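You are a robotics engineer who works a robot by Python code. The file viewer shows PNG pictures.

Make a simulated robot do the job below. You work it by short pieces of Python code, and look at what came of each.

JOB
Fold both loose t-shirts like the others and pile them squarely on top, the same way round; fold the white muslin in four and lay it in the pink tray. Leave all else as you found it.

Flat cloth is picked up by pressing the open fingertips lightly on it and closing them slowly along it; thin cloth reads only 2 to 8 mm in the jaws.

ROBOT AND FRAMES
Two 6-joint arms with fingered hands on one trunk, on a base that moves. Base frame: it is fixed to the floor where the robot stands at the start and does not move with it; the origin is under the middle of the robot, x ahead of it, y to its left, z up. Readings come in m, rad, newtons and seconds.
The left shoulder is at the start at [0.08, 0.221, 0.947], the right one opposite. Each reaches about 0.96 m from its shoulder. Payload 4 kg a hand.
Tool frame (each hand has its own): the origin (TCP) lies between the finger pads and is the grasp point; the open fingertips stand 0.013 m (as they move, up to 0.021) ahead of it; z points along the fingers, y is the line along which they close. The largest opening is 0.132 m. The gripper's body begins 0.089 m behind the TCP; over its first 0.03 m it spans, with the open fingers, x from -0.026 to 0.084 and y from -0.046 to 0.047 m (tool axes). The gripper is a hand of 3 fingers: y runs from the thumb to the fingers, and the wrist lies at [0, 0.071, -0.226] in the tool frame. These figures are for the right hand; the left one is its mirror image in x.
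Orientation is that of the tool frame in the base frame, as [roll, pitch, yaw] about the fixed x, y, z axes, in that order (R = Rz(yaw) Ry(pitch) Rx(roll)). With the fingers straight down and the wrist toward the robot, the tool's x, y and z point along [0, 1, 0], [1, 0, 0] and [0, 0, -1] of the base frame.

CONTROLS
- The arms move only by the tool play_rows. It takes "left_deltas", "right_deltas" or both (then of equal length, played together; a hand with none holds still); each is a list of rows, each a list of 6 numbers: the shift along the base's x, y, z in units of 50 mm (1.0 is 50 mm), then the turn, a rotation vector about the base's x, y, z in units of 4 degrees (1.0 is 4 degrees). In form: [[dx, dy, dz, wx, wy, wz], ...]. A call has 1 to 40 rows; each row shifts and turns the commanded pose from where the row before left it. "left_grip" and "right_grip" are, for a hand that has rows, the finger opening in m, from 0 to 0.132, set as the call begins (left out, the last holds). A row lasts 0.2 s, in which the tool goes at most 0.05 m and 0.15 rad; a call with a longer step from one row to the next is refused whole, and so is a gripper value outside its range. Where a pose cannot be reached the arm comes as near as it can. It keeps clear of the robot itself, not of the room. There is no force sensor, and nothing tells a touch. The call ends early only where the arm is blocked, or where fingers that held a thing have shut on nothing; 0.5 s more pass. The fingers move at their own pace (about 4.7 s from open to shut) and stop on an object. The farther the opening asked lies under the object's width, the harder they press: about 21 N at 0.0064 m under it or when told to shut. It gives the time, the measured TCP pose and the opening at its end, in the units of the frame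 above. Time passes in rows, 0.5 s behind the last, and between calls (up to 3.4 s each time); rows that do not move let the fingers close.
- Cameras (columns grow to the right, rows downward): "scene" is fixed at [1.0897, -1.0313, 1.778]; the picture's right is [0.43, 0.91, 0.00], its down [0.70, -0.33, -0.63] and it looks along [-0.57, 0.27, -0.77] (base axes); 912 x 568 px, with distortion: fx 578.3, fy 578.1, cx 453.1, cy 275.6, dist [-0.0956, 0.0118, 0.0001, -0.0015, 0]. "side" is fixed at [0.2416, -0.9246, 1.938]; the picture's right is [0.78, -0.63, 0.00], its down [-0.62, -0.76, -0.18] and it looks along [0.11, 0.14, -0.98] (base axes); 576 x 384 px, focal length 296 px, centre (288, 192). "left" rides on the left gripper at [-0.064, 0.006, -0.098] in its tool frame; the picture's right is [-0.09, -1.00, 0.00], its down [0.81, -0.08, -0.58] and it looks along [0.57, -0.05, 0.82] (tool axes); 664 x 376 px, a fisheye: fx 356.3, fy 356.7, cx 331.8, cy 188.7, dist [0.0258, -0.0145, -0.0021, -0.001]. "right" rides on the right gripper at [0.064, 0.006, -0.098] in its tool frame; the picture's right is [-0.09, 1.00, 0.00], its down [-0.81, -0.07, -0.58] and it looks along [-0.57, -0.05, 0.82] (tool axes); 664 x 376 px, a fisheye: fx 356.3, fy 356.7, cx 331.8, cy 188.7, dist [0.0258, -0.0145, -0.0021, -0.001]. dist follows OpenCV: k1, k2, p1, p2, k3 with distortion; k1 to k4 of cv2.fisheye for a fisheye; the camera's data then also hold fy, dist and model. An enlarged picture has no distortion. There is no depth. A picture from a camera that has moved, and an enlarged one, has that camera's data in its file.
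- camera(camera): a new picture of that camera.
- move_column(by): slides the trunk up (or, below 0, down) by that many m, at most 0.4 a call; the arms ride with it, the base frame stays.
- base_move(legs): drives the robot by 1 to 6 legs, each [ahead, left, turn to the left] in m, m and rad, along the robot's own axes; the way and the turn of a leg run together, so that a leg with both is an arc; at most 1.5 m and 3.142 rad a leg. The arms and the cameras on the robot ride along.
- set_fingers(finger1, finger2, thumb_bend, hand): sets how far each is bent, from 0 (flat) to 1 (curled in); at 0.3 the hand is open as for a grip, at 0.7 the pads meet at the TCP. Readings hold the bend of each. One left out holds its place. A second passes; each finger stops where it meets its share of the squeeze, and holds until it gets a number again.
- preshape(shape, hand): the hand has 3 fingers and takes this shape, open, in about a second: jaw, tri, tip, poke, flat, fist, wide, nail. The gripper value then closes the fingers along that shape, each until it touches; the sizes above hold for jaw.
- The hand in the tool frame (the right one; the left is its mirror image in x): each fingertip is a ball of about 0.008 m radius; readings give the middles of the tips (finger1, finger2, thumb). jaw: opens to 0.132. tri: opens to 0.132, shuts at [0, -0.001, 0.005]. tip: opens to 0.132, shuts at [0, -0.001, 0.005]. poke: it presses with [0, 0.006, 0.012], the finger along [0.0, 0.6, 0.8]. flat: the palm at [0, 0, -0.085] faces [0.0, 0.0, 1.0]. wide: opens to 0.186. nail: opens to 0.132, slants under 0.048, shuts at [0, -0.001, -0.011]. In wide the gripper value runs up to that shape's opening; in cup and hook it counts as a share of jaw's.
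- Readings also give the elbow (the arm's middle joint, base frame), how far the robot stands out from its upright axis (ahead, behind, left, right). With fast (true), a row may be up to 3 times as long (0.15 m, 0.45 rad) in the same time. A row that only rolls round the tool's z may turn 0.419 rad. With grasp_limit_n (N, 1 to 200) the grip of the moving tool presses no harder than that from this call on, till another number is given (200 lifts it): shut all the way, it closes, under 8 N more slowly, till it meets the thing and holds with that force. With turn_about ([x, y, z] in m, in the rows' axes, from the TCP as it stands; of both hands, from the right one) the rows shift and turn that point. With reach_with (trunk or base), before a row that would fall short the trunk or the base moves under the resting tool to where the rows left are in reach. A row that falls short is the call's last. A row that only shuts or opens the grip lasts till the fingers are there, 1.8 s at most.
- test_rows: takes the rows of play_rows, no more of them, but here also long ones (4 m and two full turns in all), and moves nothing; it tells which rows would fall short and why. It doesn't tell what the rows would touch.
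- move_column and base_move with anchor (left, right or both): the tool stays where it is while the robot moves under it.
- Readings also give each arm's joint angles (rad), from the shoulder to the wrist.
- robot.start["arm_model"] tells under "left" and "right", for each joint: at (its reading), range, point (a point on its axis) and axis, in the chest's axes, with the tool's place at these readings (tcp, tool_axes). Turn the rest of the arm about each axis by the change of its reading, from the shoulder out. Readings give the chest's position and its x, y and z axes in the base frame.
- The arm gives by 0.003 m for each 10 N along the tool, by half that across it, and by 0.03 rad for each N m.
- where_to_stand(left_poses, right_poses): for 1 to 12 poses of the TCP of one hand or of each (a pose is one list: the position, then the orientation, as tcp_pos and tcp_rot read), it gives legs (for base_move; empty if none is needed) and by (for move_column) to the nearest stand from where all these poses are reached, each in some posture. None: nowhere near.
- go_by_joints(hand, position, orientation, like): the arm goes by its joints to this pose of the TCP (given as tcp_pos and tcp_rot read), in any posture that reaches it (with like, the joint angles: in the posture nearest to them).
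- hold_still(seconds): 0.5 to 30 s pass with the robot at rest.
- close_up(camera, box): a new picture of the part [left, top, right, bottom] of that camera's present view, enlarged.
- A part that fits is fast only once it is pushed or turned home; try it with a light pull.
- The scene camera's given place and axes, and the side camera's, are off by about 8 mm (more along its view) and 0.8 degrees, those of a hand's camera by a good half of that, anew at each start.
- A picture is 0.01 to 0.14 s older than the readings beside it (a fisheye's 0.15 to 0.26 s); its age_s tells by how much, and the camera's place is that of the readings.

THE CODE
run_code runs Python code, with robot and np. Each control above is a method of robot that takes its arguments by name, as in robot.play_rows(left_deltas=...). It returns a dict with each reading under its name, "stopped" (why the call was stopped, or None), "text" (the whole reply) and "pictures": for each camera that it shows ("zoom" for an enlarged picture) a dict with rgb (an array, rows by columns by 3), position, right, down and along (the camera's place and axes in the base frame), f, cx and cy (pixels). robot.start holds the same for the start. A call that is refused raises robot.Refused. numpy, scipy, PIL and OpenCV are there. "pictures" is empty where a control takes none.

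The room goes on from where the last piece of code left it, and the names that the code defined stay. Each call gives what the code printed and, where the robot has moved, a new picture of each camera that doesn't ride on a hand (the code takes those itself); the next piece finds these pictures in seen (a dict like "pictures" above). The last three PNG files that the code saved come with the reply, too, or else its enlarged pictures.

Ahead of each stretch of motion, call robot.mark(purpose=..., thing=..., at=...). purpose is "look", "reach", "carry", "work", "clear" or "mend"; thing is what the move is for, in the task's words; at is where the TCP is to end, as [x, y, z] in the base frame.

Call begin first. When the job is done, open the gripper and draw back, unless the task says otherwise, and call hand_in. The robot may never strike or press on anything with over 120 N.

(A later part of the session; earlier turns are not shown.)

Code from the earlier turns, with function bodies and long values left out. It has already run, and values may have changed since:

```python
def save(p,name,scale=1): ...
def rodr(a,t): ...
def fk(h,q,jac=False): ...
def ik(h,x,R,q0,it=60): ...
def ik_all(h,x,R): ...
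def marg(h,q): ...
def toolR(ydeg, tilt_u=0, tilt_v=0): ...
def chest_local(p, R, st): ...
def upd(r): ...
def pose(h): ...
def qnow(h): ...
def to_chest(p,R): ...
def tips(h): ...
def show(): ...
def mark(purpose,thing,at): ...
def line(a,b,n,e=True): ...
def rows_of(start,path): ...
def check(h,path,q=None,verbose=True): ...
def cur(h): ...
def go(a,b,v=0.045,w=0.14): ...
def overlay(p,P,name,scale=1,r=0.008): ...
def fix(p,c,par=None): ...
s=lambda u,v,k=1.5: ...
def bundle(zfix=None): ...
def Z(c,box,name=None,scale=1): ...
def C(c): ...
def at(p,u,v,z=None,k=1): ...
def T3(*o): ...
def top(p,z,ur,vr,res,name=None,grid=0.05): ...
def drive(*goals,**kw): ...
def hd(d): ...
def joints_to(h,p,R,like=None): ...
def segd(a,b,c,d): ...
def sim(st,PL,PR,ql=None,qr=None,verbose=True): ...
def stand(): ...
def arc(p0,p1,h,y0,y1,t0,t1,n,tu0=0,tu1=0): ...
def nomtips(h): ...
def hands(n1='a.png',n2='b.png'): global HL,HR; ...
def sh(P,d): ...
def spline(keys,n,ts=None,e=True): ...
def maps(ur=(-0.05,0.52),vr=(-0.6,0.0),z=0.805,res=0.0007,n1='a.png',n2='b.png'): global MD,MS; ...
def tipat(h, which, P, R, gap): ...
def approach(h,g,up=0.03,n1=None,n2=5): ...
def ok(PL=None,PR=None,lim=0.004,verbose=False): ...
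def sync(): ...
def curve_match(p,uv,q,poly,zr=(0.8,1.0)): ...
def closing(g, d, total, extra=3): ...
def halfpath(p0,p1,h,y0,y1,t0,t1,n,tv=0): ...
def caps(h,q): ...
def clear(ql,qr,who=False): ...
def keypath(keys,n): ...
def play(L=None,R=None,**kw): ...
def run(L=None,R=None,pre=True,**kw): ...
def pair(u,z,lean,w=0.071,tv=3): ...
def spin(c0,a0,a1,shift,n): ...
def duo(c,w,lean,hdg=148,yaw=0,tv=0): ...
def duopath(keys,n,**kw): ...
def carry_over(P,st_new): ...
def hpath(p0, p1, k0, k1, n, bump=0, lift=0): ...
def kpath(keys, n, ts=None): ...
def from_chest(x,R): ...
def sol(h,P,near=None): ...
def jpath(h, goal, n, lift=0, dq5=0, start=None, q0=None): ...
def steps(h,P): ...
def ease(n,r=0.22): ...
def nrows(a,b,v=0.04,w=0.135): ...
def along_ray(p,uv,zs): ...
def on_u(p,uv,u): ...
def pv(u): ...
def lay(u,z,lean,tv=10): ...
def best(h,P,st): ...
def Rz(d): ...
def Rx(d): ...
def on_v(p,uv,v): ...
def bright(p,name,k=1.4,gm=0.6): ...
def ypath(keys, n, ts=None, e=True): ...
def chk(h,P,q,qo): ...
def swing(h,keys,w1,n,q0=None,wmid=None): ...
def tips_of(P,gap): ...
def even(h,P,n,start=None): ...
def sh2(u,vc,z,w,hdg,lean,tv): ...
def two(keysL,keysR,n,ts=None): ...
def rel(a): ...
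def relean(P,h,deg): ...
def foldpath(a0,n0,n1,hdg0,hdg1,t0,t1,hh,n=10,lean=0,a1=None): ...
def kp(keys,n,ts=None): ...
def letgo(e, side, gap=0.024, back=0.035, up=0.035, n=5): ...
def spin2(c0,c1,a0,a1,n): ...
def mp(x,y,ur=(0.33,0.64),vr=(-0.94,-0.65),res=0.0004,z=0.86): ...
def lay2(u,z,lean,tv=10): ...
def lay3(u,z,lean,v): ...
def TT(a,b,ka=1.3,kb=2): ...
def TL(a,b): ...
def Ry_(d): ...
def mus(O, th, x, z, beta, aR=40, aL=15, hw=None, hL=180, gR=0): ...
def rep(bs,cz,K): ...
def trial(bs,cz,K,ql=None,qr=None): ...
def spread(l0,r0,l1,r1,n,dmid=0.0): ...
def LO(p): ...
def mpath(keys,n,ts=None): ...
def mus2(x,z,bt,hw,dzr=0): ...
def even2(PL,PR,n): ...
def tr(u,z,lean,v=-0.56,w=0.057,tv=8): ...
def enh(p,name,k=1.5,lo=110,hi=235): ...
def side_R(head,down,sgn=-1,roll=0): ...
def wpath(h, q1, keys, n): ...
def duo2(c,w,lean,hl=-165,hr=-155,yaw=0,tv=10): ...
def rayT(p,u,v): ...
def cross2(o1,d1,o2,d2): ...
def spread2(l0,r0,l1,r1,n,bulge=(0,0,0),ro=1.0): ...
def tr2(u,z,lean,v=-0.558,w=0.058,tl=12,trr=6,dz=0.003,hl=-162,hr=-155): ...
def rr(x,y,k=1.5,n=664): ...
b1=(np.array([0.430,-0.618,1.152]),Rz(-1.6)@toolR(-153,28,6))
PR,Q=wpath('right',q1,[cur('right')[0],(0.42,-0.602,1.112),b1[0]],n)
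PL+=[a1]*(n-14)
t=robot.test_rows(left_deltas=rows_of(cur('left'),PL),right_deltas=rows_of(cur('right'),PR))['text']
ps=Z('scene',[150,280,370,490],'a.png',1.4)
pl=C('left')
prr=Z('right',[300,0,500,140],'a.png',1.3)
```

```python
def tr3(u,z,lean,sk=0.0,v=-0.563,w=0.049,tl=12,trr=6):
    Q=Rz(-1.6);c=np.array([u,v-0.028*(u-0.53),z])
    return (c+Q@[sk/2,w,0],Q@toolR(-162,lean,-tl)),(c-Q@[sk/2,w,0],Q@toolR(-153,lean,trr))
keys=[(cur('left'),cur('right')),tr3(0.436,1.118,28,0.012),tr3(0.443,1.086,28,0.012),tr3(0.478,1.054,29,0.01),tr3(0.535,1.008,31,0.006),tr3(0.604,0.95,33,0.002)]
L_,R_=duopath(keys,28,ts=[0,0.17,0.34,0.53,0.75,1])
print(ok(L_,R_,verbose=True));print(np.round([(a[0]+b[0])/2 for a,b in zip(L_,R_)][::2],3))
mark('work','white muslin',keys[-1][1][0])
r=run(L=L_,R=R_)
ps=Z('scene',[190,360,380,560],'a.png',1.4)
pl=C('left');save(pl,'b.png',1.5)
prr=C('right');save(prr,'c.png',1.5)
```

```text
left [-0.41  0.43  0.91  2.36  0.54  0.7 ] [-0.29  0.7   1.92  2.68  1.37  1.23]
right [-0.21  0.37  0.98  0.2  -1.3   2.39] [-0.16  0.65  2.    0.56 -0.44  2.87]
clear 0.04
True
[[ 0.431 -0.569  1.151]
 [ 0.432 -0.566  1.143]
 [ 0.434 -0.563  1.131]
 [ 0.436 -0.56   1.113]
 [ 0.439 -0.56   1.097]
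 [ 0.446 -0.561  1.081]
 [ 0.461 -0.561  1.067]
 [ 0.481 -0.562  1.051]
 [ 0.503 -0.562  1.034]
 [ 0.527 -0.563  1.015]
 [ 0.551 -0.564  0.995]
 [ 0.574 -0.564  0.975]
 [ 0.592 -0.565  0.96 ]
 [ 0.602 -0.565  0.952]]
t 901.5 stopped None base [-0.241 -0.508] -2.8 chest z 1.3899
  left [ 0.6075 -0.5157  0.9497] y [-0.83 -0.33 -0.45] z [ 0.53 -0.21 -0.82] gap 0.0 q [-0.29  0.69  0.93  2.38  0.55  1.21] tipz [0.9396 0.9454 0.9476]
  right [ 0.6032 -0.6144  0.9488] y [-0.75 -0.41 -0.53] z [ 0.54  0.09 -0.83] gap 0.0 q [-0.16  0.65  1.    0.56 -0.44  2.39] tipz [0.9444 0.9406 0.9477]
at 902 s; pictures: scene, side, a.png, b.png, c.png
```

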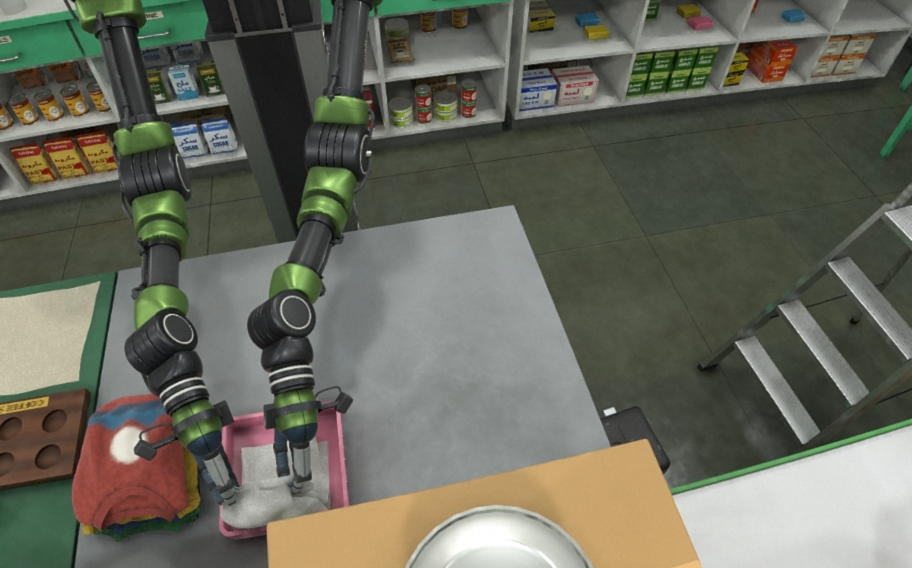

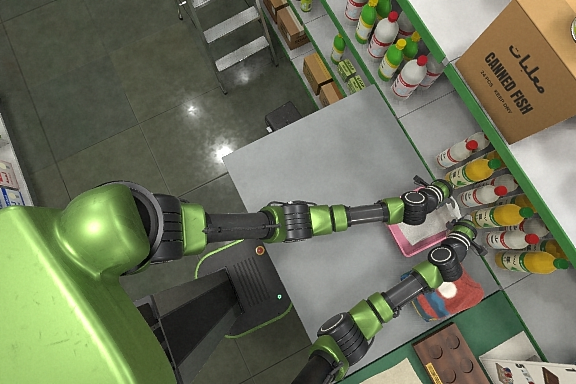

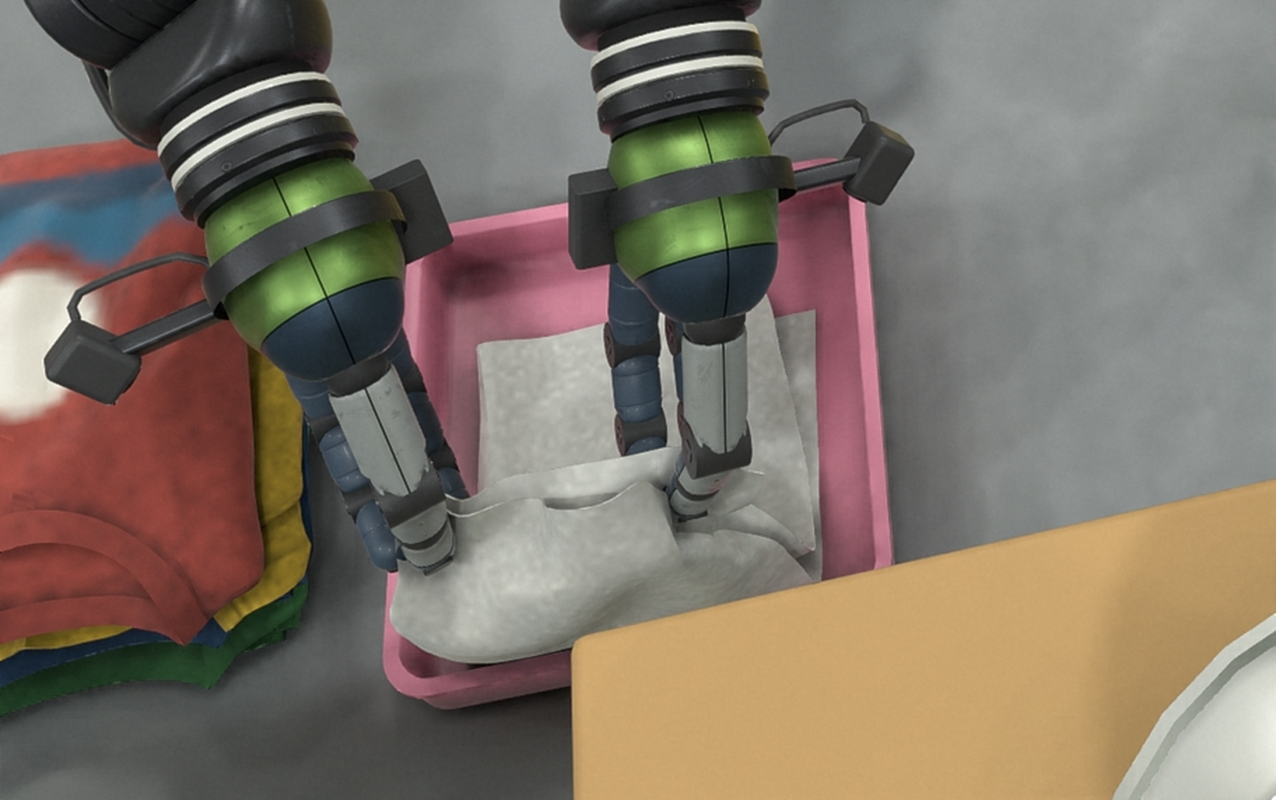

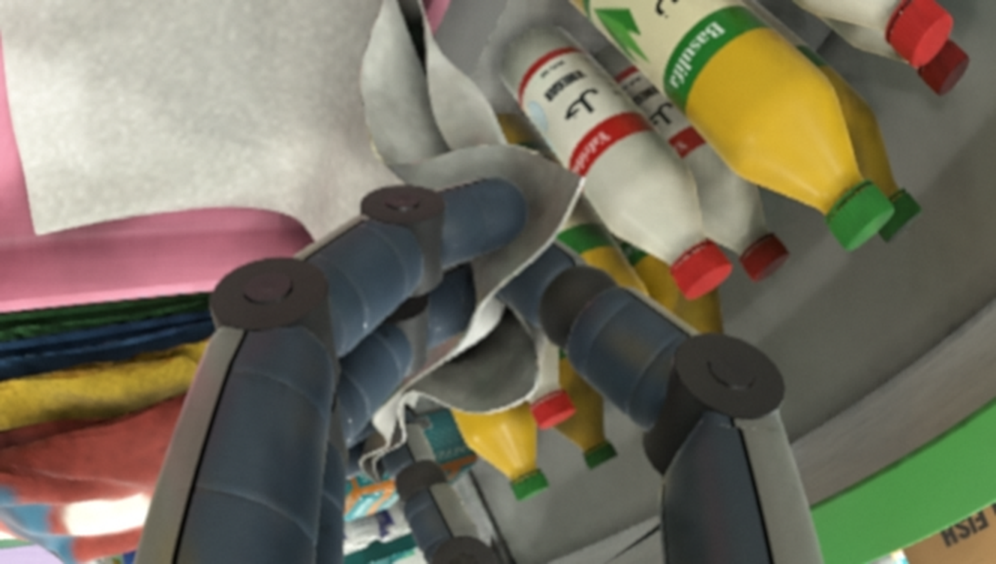

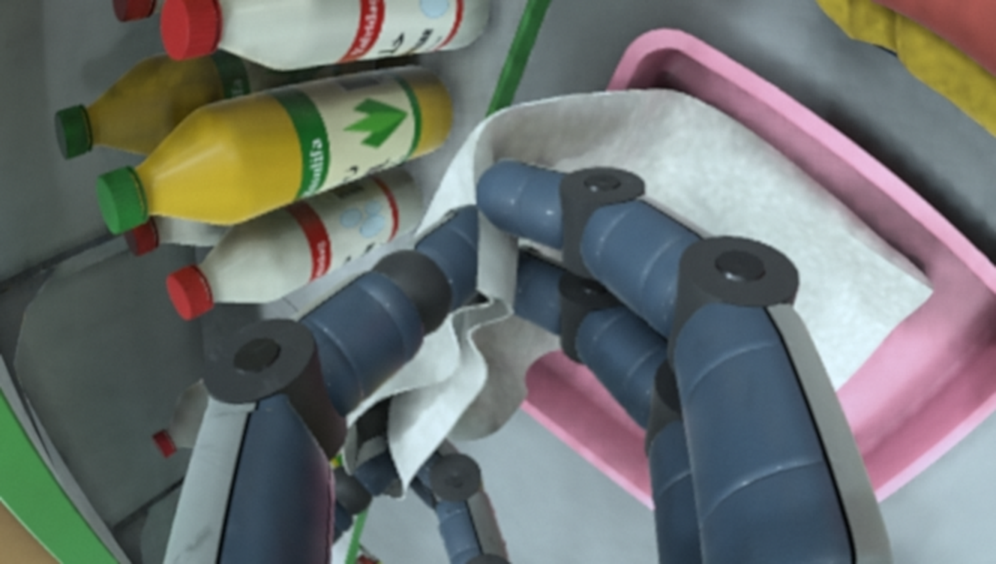

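```python
print('fold corner',at(ps,477,343,z=0.807,k=1.4),at(pl,35,234,z=0.807,k=1.5),at(prr,932,292,z=0.807,k=1.5),T3((ps,*s(477,343,1.4)),(pl,*s(35,234,1.5)),(prr,*s(932,292,1.5))))
print('bottom free',at(ps,815,311,z=0.805,k=1.4),'second',at(ps,768,295,z=0.807,k=1.4),'edge mid',at(ps,603,324,z=0.807,k=1.4))
print('left edge',at(ps,820,560,z=0.806,k=1.4),at(ps,812,545,z=0.808,k=1.4),'right edge',at(ps,478,480,z=0.808,k=1.4))
print('tray floor',at(ps,455,265,z=0.804,k=1.4),at(ps,835,205,z=0.804,k=1.4))
poly=[s(x,y,1.5) for x,y in [(932,292),(860,235),(790,175),(720,115),(670,90),(600,92),(530,100),(490,120)]]
for uv in [(120,218),(200,208),(260,207),(295,218),(312,235)]:
    print(uv,curve_match(pl,s(*uv,1.5),prr,poly,(0.8,0.9)))
psd=Z('side',[380,175,480,265],'a.png',1.6)
```

```text
fold corner [ 0.4694 -0.6415  0.807 ] [ 0.4697 -0.6465  0.807 ] [ 0.4715 -0.6283  0.807 ] (array([ 0.4761, -0.6336,  0.8212]), 0.0036)
bottom free [ 0.4872 -0.4882  0.805 ] second [ 0.4754 -0.5087  0.807 ] edge mid [ 0.4729 -0.5845  0.807 ]
left edge [ 0.601  -0.4954  0.806 ] [ 0.5946 -0.4979  0.808 ] right edge [ 0.5341 -0.6402  0.808 ]
tray floor [ 0.4267 -0.6529  0.804 ] [ 0.4354 -0.4744  0.804 ]
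(120, 218) (array([ 0.5176, -0.63  ,  0.8178]), np.float64(0.2))
(200, 208) (array([ 0.5574, -0.6323,  0.8128]), np.float64(0.0))
(260, 207) (array([ 0.5888, -0.6361,  0.8108]), np.float64(0.2))
(295, 218) (array([ 0.606 , -0.6369,  0.819 ]), np.float64(0.1))
(312, 235) (array([ 0.6126, -0.6375,  0.8308]), np.float64(0.2))
at 902 s; pictures: a.png
```

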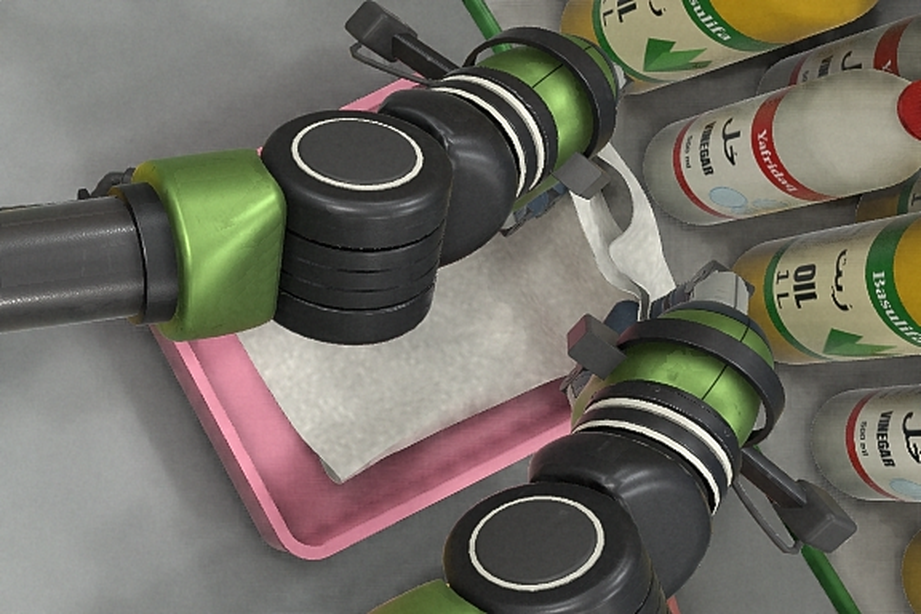

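```python
K=[(0.602,0.924,30),(0.589,0.902,27),(0.565,0.882,23),(0.543,0.864,19),(0.522,0.85,16),(0.506,0.842,14)]
keys=[(cur('left'),cur('right'))]+[tr3(*k,v=-0.565,w=0.05) for k in K]
L_,R_=duopath(keys,22)
print(ok(L_,R_,verbose=True))
e=keys[-1][1]
print([np.round(e[0]+e[1]@[x,y,z],3) for x,y,z in [(0.084,-0.02,-0.089),(0.084,0.03,-0.089)]])
mark('work','white muslin',keys[-1][1][0])
r=run(L=L_,R=R_)
ps=Z('scene',[190,360,380,560],'a.png',1.4)
pl=C('left');save(pl,'b.png',1.5)
prr=C('right');save(prr,'c.png',1.5)
```

```text
left [-0.31  0.57  0.78  2.36  0.52  0.97] [-0.29  0.73  0.96  2.67  0.73  1.25]
right [-0.16  0.53  0.86  0.43 -0.66  2.34] [-0.15  0.69  1.02  0.61 -0.43  2.59]
clear 0.04
True
[array([ 0.536, -0.691,  0.935]), array([ 0.493, -0.711,  0.921])]
t 906.4 stopped None base [-0.241 -0.508] -2.8 chest z 1.3899
  left [ 0.5085 -0.5138  0.8425] y [-0.94 -0.3  -0.17] z [ 0.23 -0.21 -0.95] gap 0.0 q [-0.31  0.57  0.98  2.67  0.74  0.96] tipz [0.8353 0.8386 0.8388]
  right [ 0.5061 -0.6139  0.8407] y [-0.87 -0.41 -0.27] z [ 0.25  0.1  -0.96] gap 0.0 q [-0.16  0.53  1.03  0.43 -0.65  2.59] tipz [0.835  0.8342 0.8375]
at 906 s; pictures: scene, side, a.png, b.png, c.png
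```

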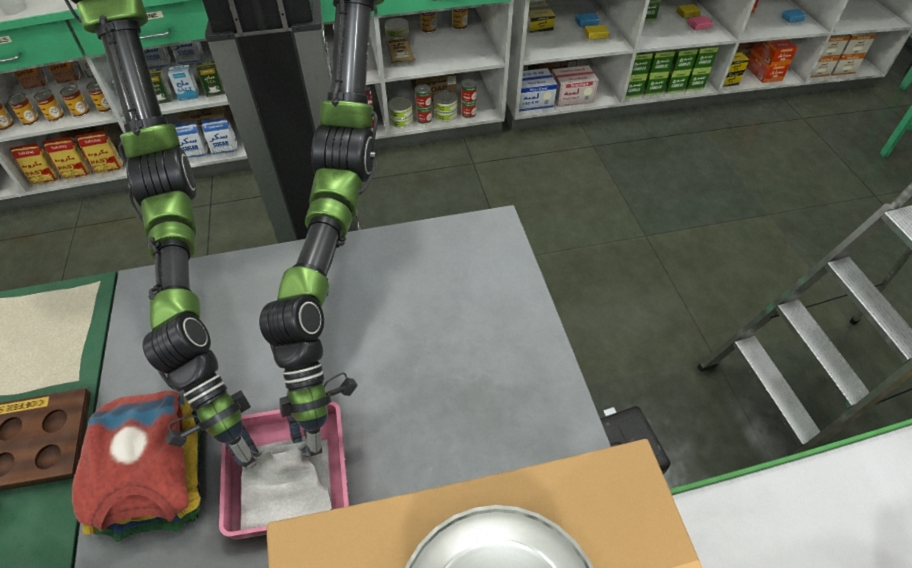

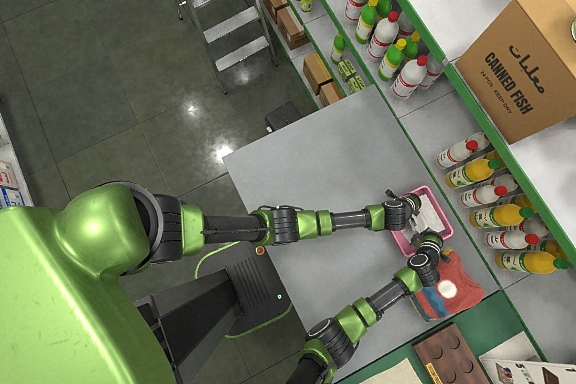

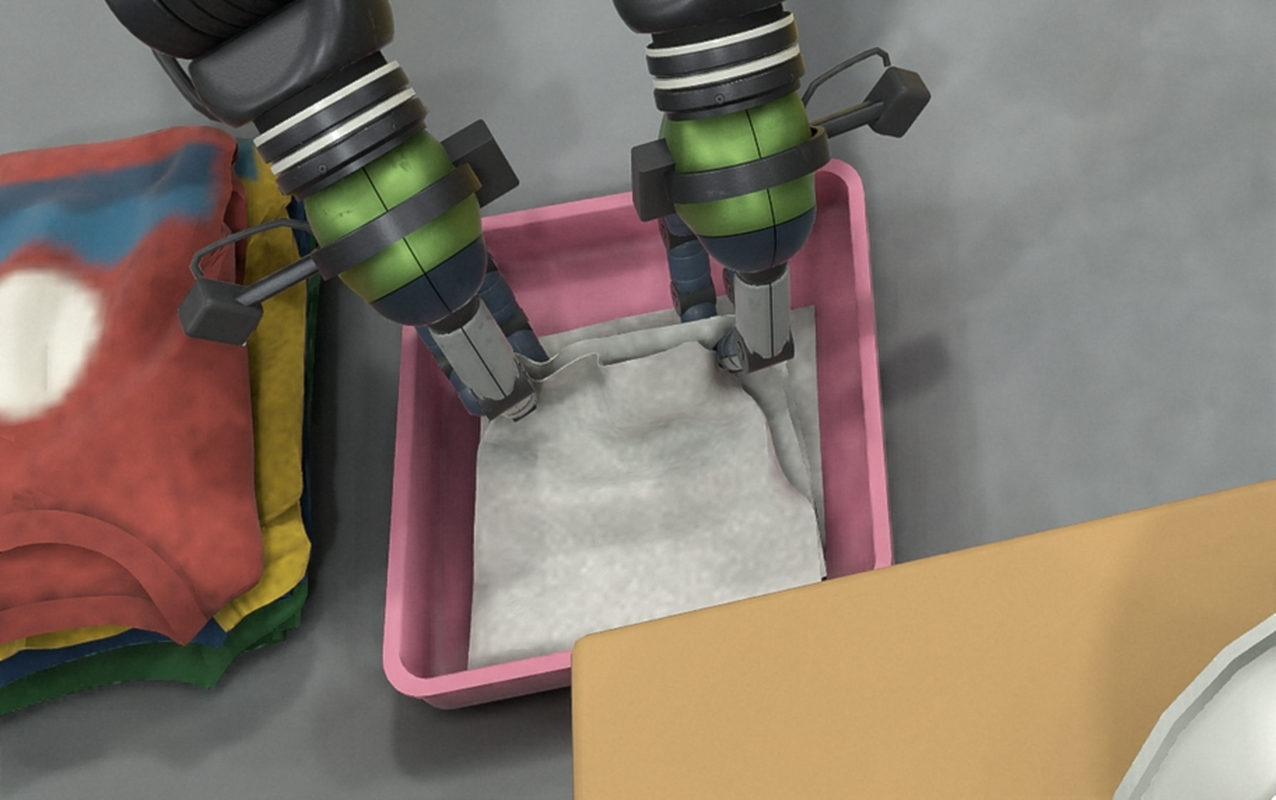

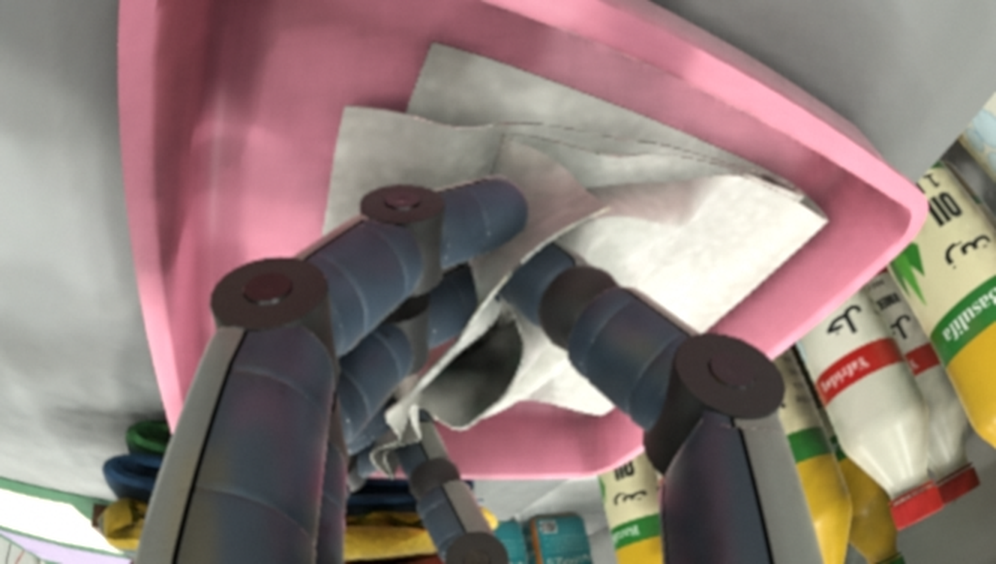

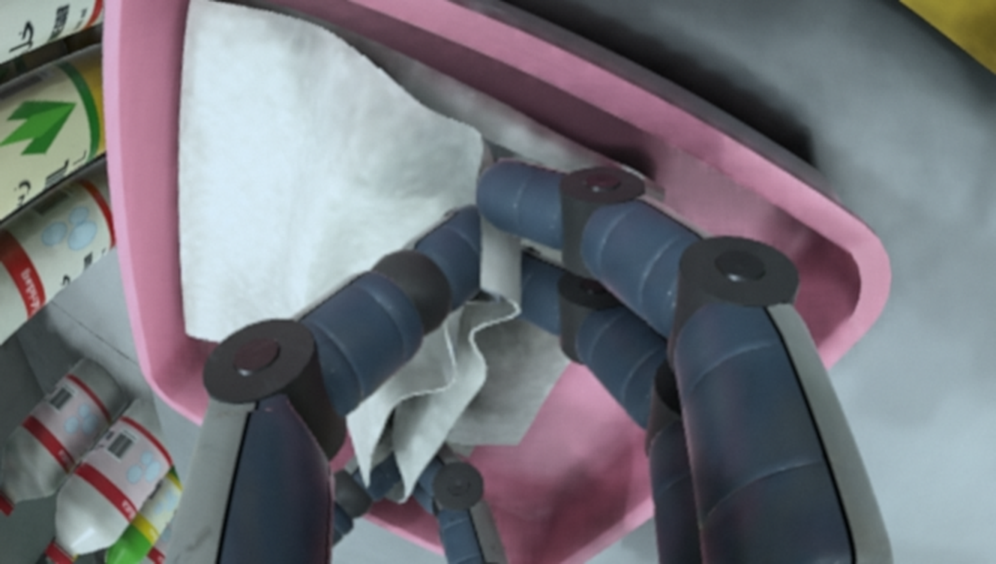

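```python
print('fold left',T3((pl,*s(828,220,1.5)),(prr,*s(186,335,1.5))))
print('fold right',T3((pl,*s(607,413,1.5)),(prr,*s(191,1,1.5))))
print('bottom corners',at(pl,433,44,z=0.805,k=1.5),at(pl,344,108,z=0.807,k=1.5),at(prr,663,190,z=0.812,k=1.5))
print('third corner',T3((pl,*s(608,210,1.5)),(ps,*s(790,345,1.4))))
print('top kink',T3((pl,*s(470,427,1.5)),(ps,*s(700,341,1.4))))
psd=Z('side',[385,180,465,260],'a.png',1.6)
pl=Z('left',[250,20,580,300],'b.png',1.5)
```

```text
fold left (array([ 0.6202, -0.4883,  0.8184]), 0.0007)
fold right (array([ 0.6189, -0.6329,  0.8145]), 0.0008)
bottom corners [ 0.4839 -0.4848  0.805 ] [ 0.4683 -0.5056  0.807 ] [ 0.4764 -0.6324  0.812 ]
third corner (array([ 0.5197, -0.4927,  0.8446]), 0.0025)
top kink (array([ 0.5108, -0.534 ,  0.8664]), 0.0072)
at 906 s; pictures: a.png, b.png
```

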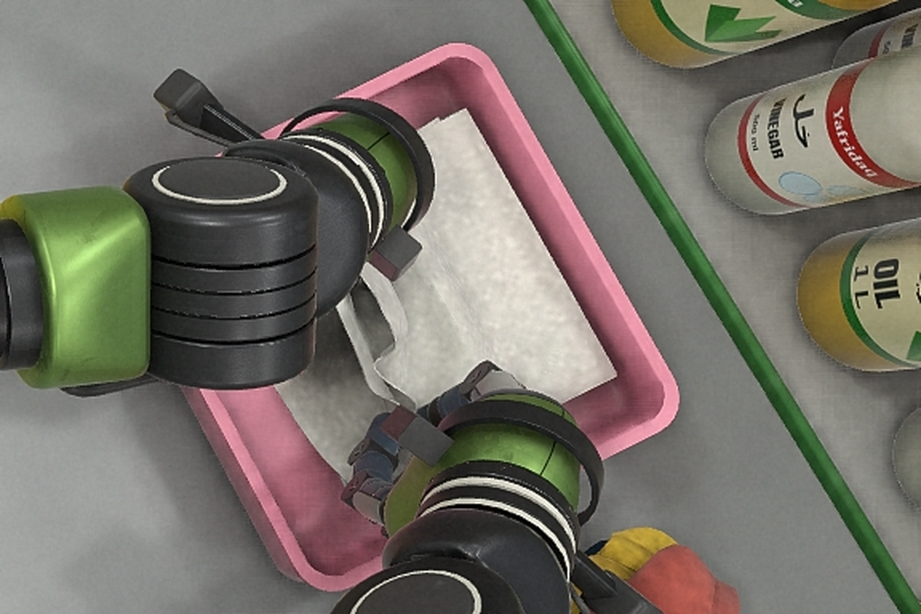

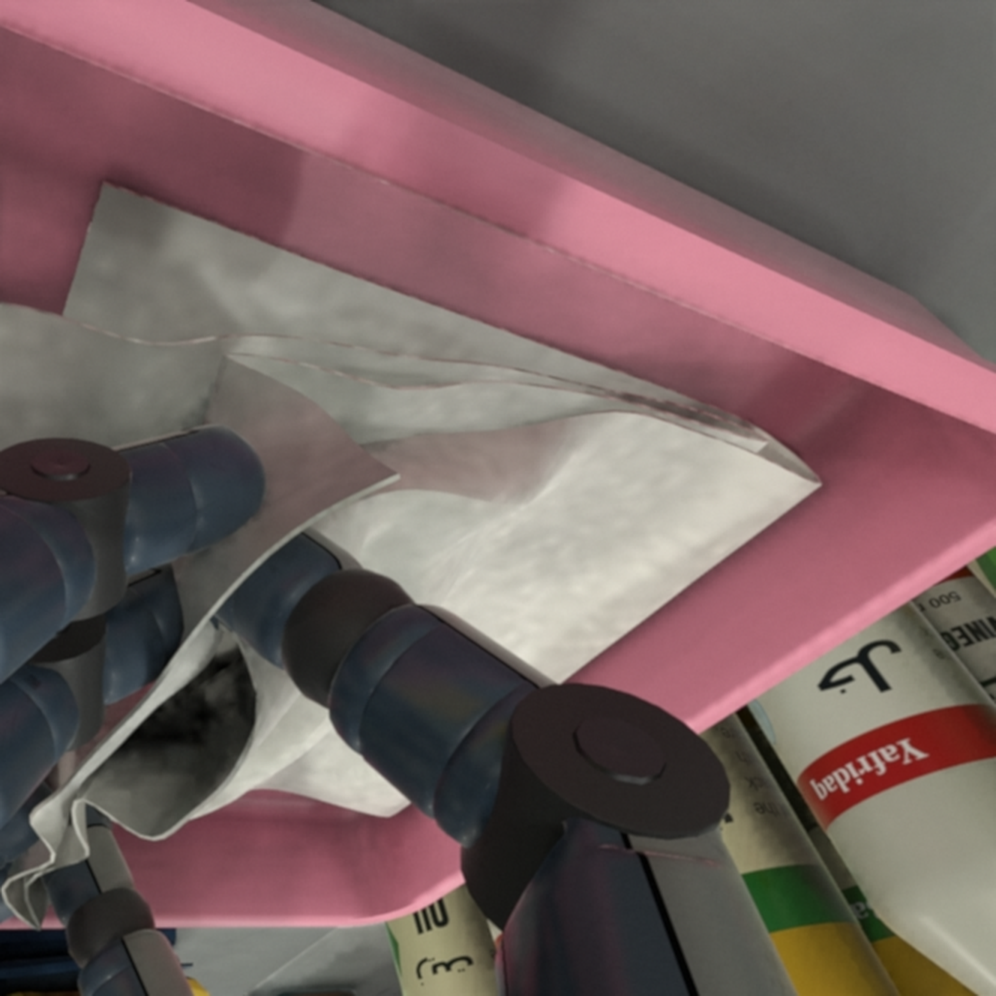

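```python
e=tr3(0.496,0.838,15,v=-0.565,w=0.051)
L_,R_=duopath([(cur('left'),cur('right')),e],4)
mark('carry','white muslin',e[1][0])
r=run(L=L_,R=R_,quiet=True)
k1=tr3(0.495,0.840,15,v=-0.565,w=0.053)
k2=tr3(0.478,0.858,17,v=-0.565,w=0.058)
k3=tr3(0.455,0.895,20,v=-0.56,w=0.064)
k4=tr3(0.42,0.95,24,v=-0.55,w=0.072)
A,B=duopath([e,k1],5);A2,B2=duopath([k1,k2,k3,k4],13,ts=[0,0.36,0.66,1])
mark('clear','white muslin',k4[1][0])
r=run(L=A+A2,R=B+B2,lg=0.024,rg=0.024)
ps=Z('scene',[190,360,380,560],'a.png',1.4)
psd=Z('side',[370,175,470,265],'b.png',1.6)
```

```text
t 912.7 stopped None base [-0.241 -0.508] -2.8 chest z 1.3899
  left [ 0.4227 -0.4752  0.9507] y [-0.89 -0.32 -0.32] z [ 0.39 -0.22 -0.89] gap 0.0234 q [-0.32  0.22  1.75  2.71  0.98  0.83] tipz [0.9362 0.9433 0.9538]
  right [ 0.4189 -0.6183  0.9492] y [-0.82 -0.41 -0.41] z [ 0.41  0.09 -0.91] gap 0.0238 q [-0.18  0.21  1.76  0.29 -0.88  2.74] tipz [0.9369 0.9359 0.9545]
at 913 s; pictures: scene, side, a.png, b.png
```

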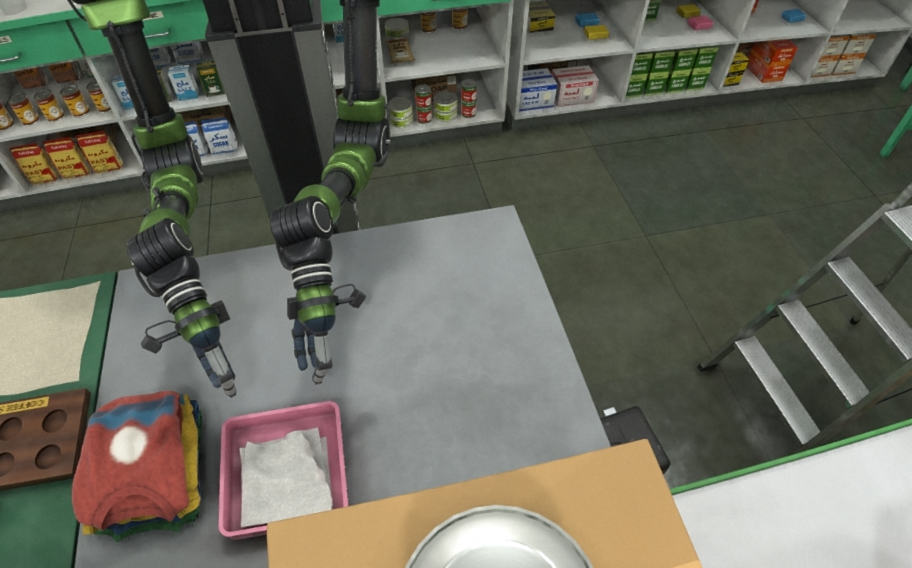

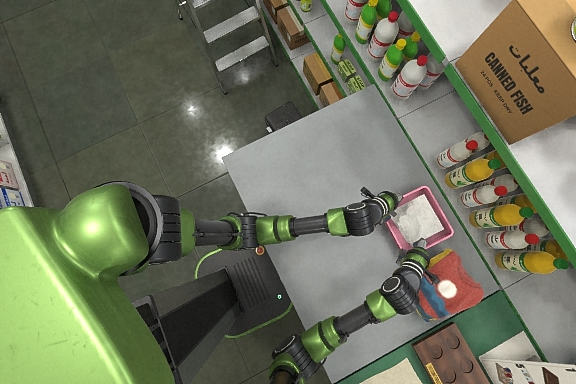

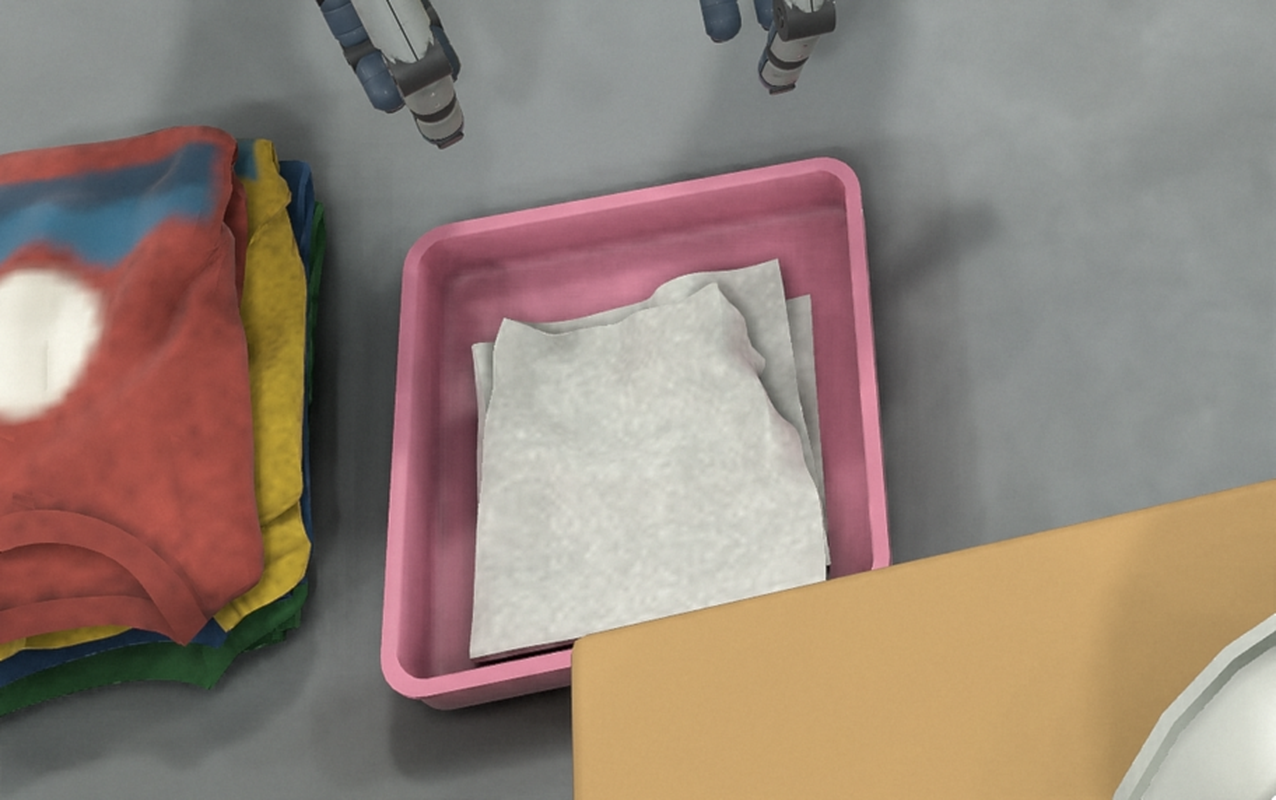

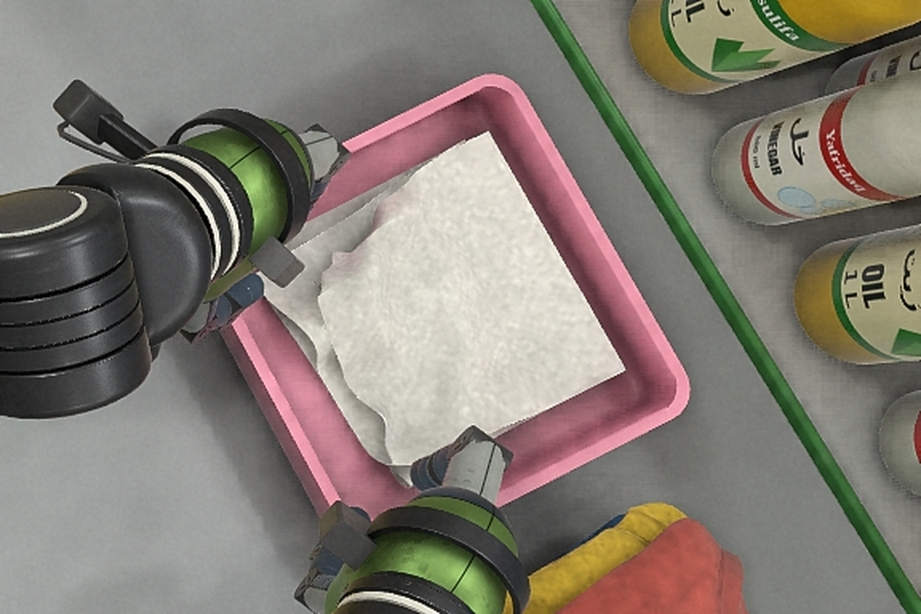

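```python
ps=Z('scene',[270,410,350,500],'a.png',1.3)
pl=C('left');save(pl,'b.png',1.6)
prr=C('right');save(prr,'c.png',1.6)
```

```text
at 913 s; pictures: a.png, b.png, c.png
```

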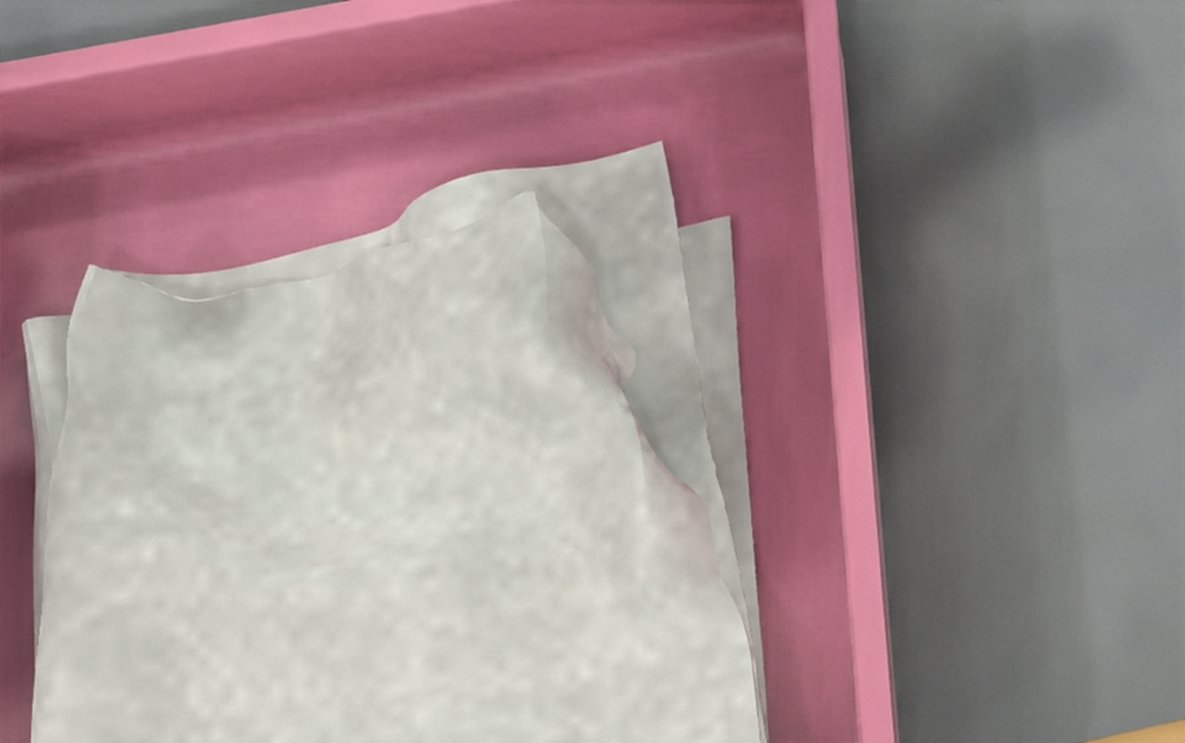

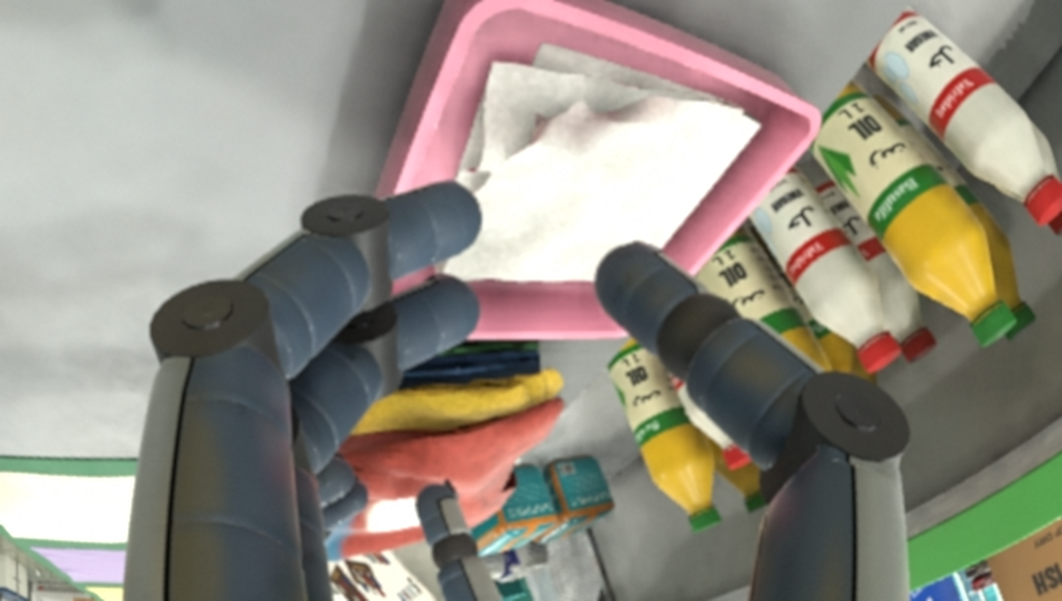

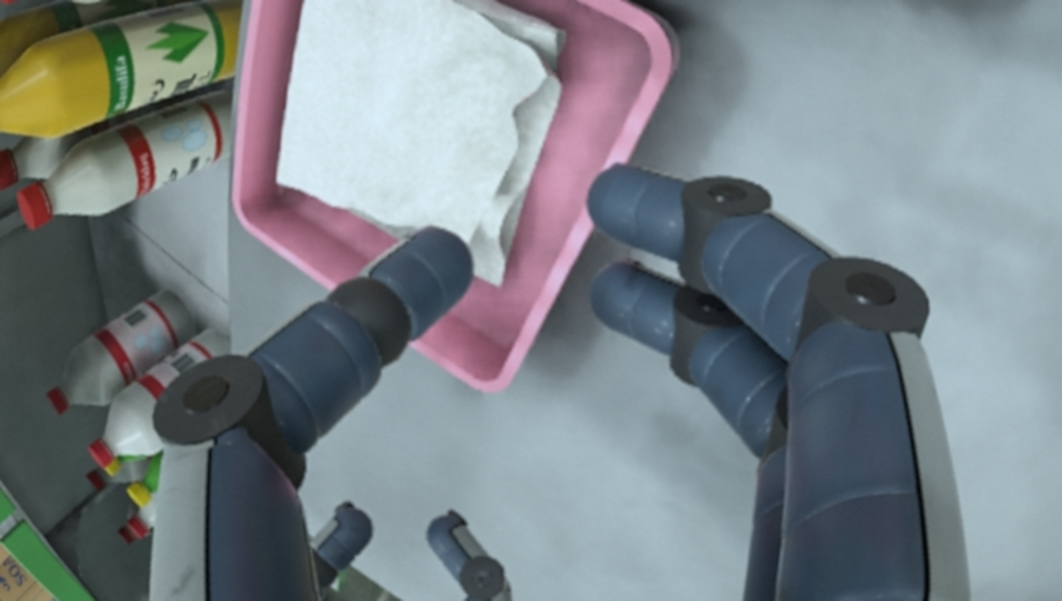

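```python
pl=Z('left',[270,15,430,135],'a.png',1.5)
prr=Z('right',[250,0,400,190],'b.png',1.4)
for n_,uv,z in [('bottom',(730,217),0.806),('third',(662,142),0.812),('top kink',(534,191),0.825),('top side',(632,360),0.815),('fold top',(90,266),0.825),('fold bottom',(24,320),0.814)]:
    print(n_,at(ps,*uv,z=z,k=1.3))
```

```text
bottom [ 0.4794 -0.4894  0.806 ]
third [ 0.4611 -0.502   0.812 ]
top kink [ 0.4727 -0.5285  0.825 ]
top side [ 0.5115 -0.5117  0.815 ]
fold top [ 0.4689 -0.624   0.825 ]
fold bottom [ 0.473  -0.6412  0.814 ]
at 913 s; pictures: a.png, b.png
```

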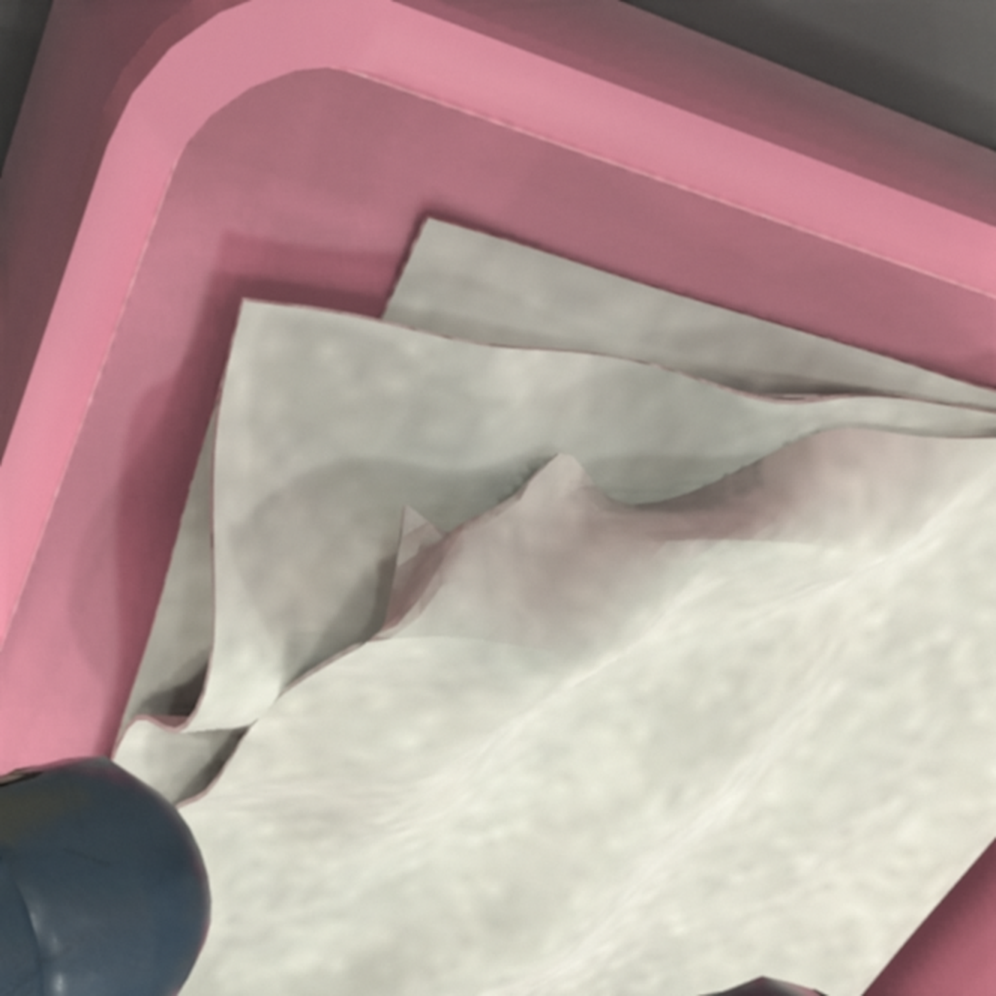

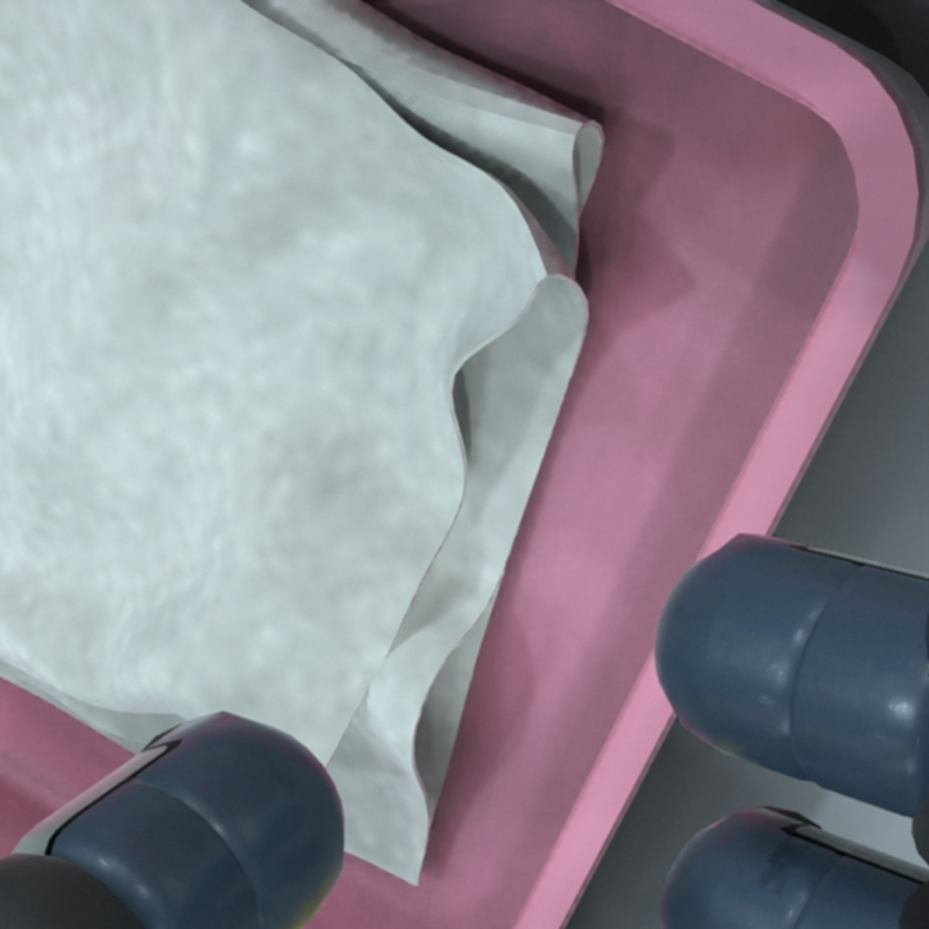

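```python
print('kink',T3((pl,*s(383,637,1.5)),(ps,*s(534,191,1.3))))
print('top fold corner',T3((prr,*s(560,276,1.4)),(ps,*s(90,266,1.3))))
print('bottom fold corner',T3((prr,*s(592,123,1.4)),(ps,*s(24,320,1.3))))
print('third',T3((pl,*s(243,299,1.5)),(ps,*s(662,142,1.3)),(prr,*s(418,884,1.4))))
print('bottom',T3((pl,*s(428,218,1.5)),(ps,*s(730,217,1.3))))
print('top tip',at(pl,407,507,z=0.814,k=1.5),'side',T3((pl,*s(565,455,1.5)),(ps,*s(632,365,1.3))))
p1=Z('scene',[50,370,370,560],'a.png',1.4)
p2=Z('side',[370,175,500,330],'b.png',1.7)
```

```text
kink (array([ 0.4789, -0.5242,  0.8348]), 0.0027)
top fold corner (array([ 0.4688, -0.6213,  0.828 ]), 0.0024)
bottom fold corner (array([ 0.4744, -0.6381,  0.8192]), 0.0019)
third (array([ 0.4593, -0.5002,  0.8085]), 0.0023)
bottom (array([ 0.4791, -0.4879,  0.8038]), 0.0019)
top tip [ 0.4873 -0.5163  0.814 ] side (array([ 0.5098, -0.5111,  0.8063]), 0.0021)
at 913 s; pictures: a.png, b.png
```

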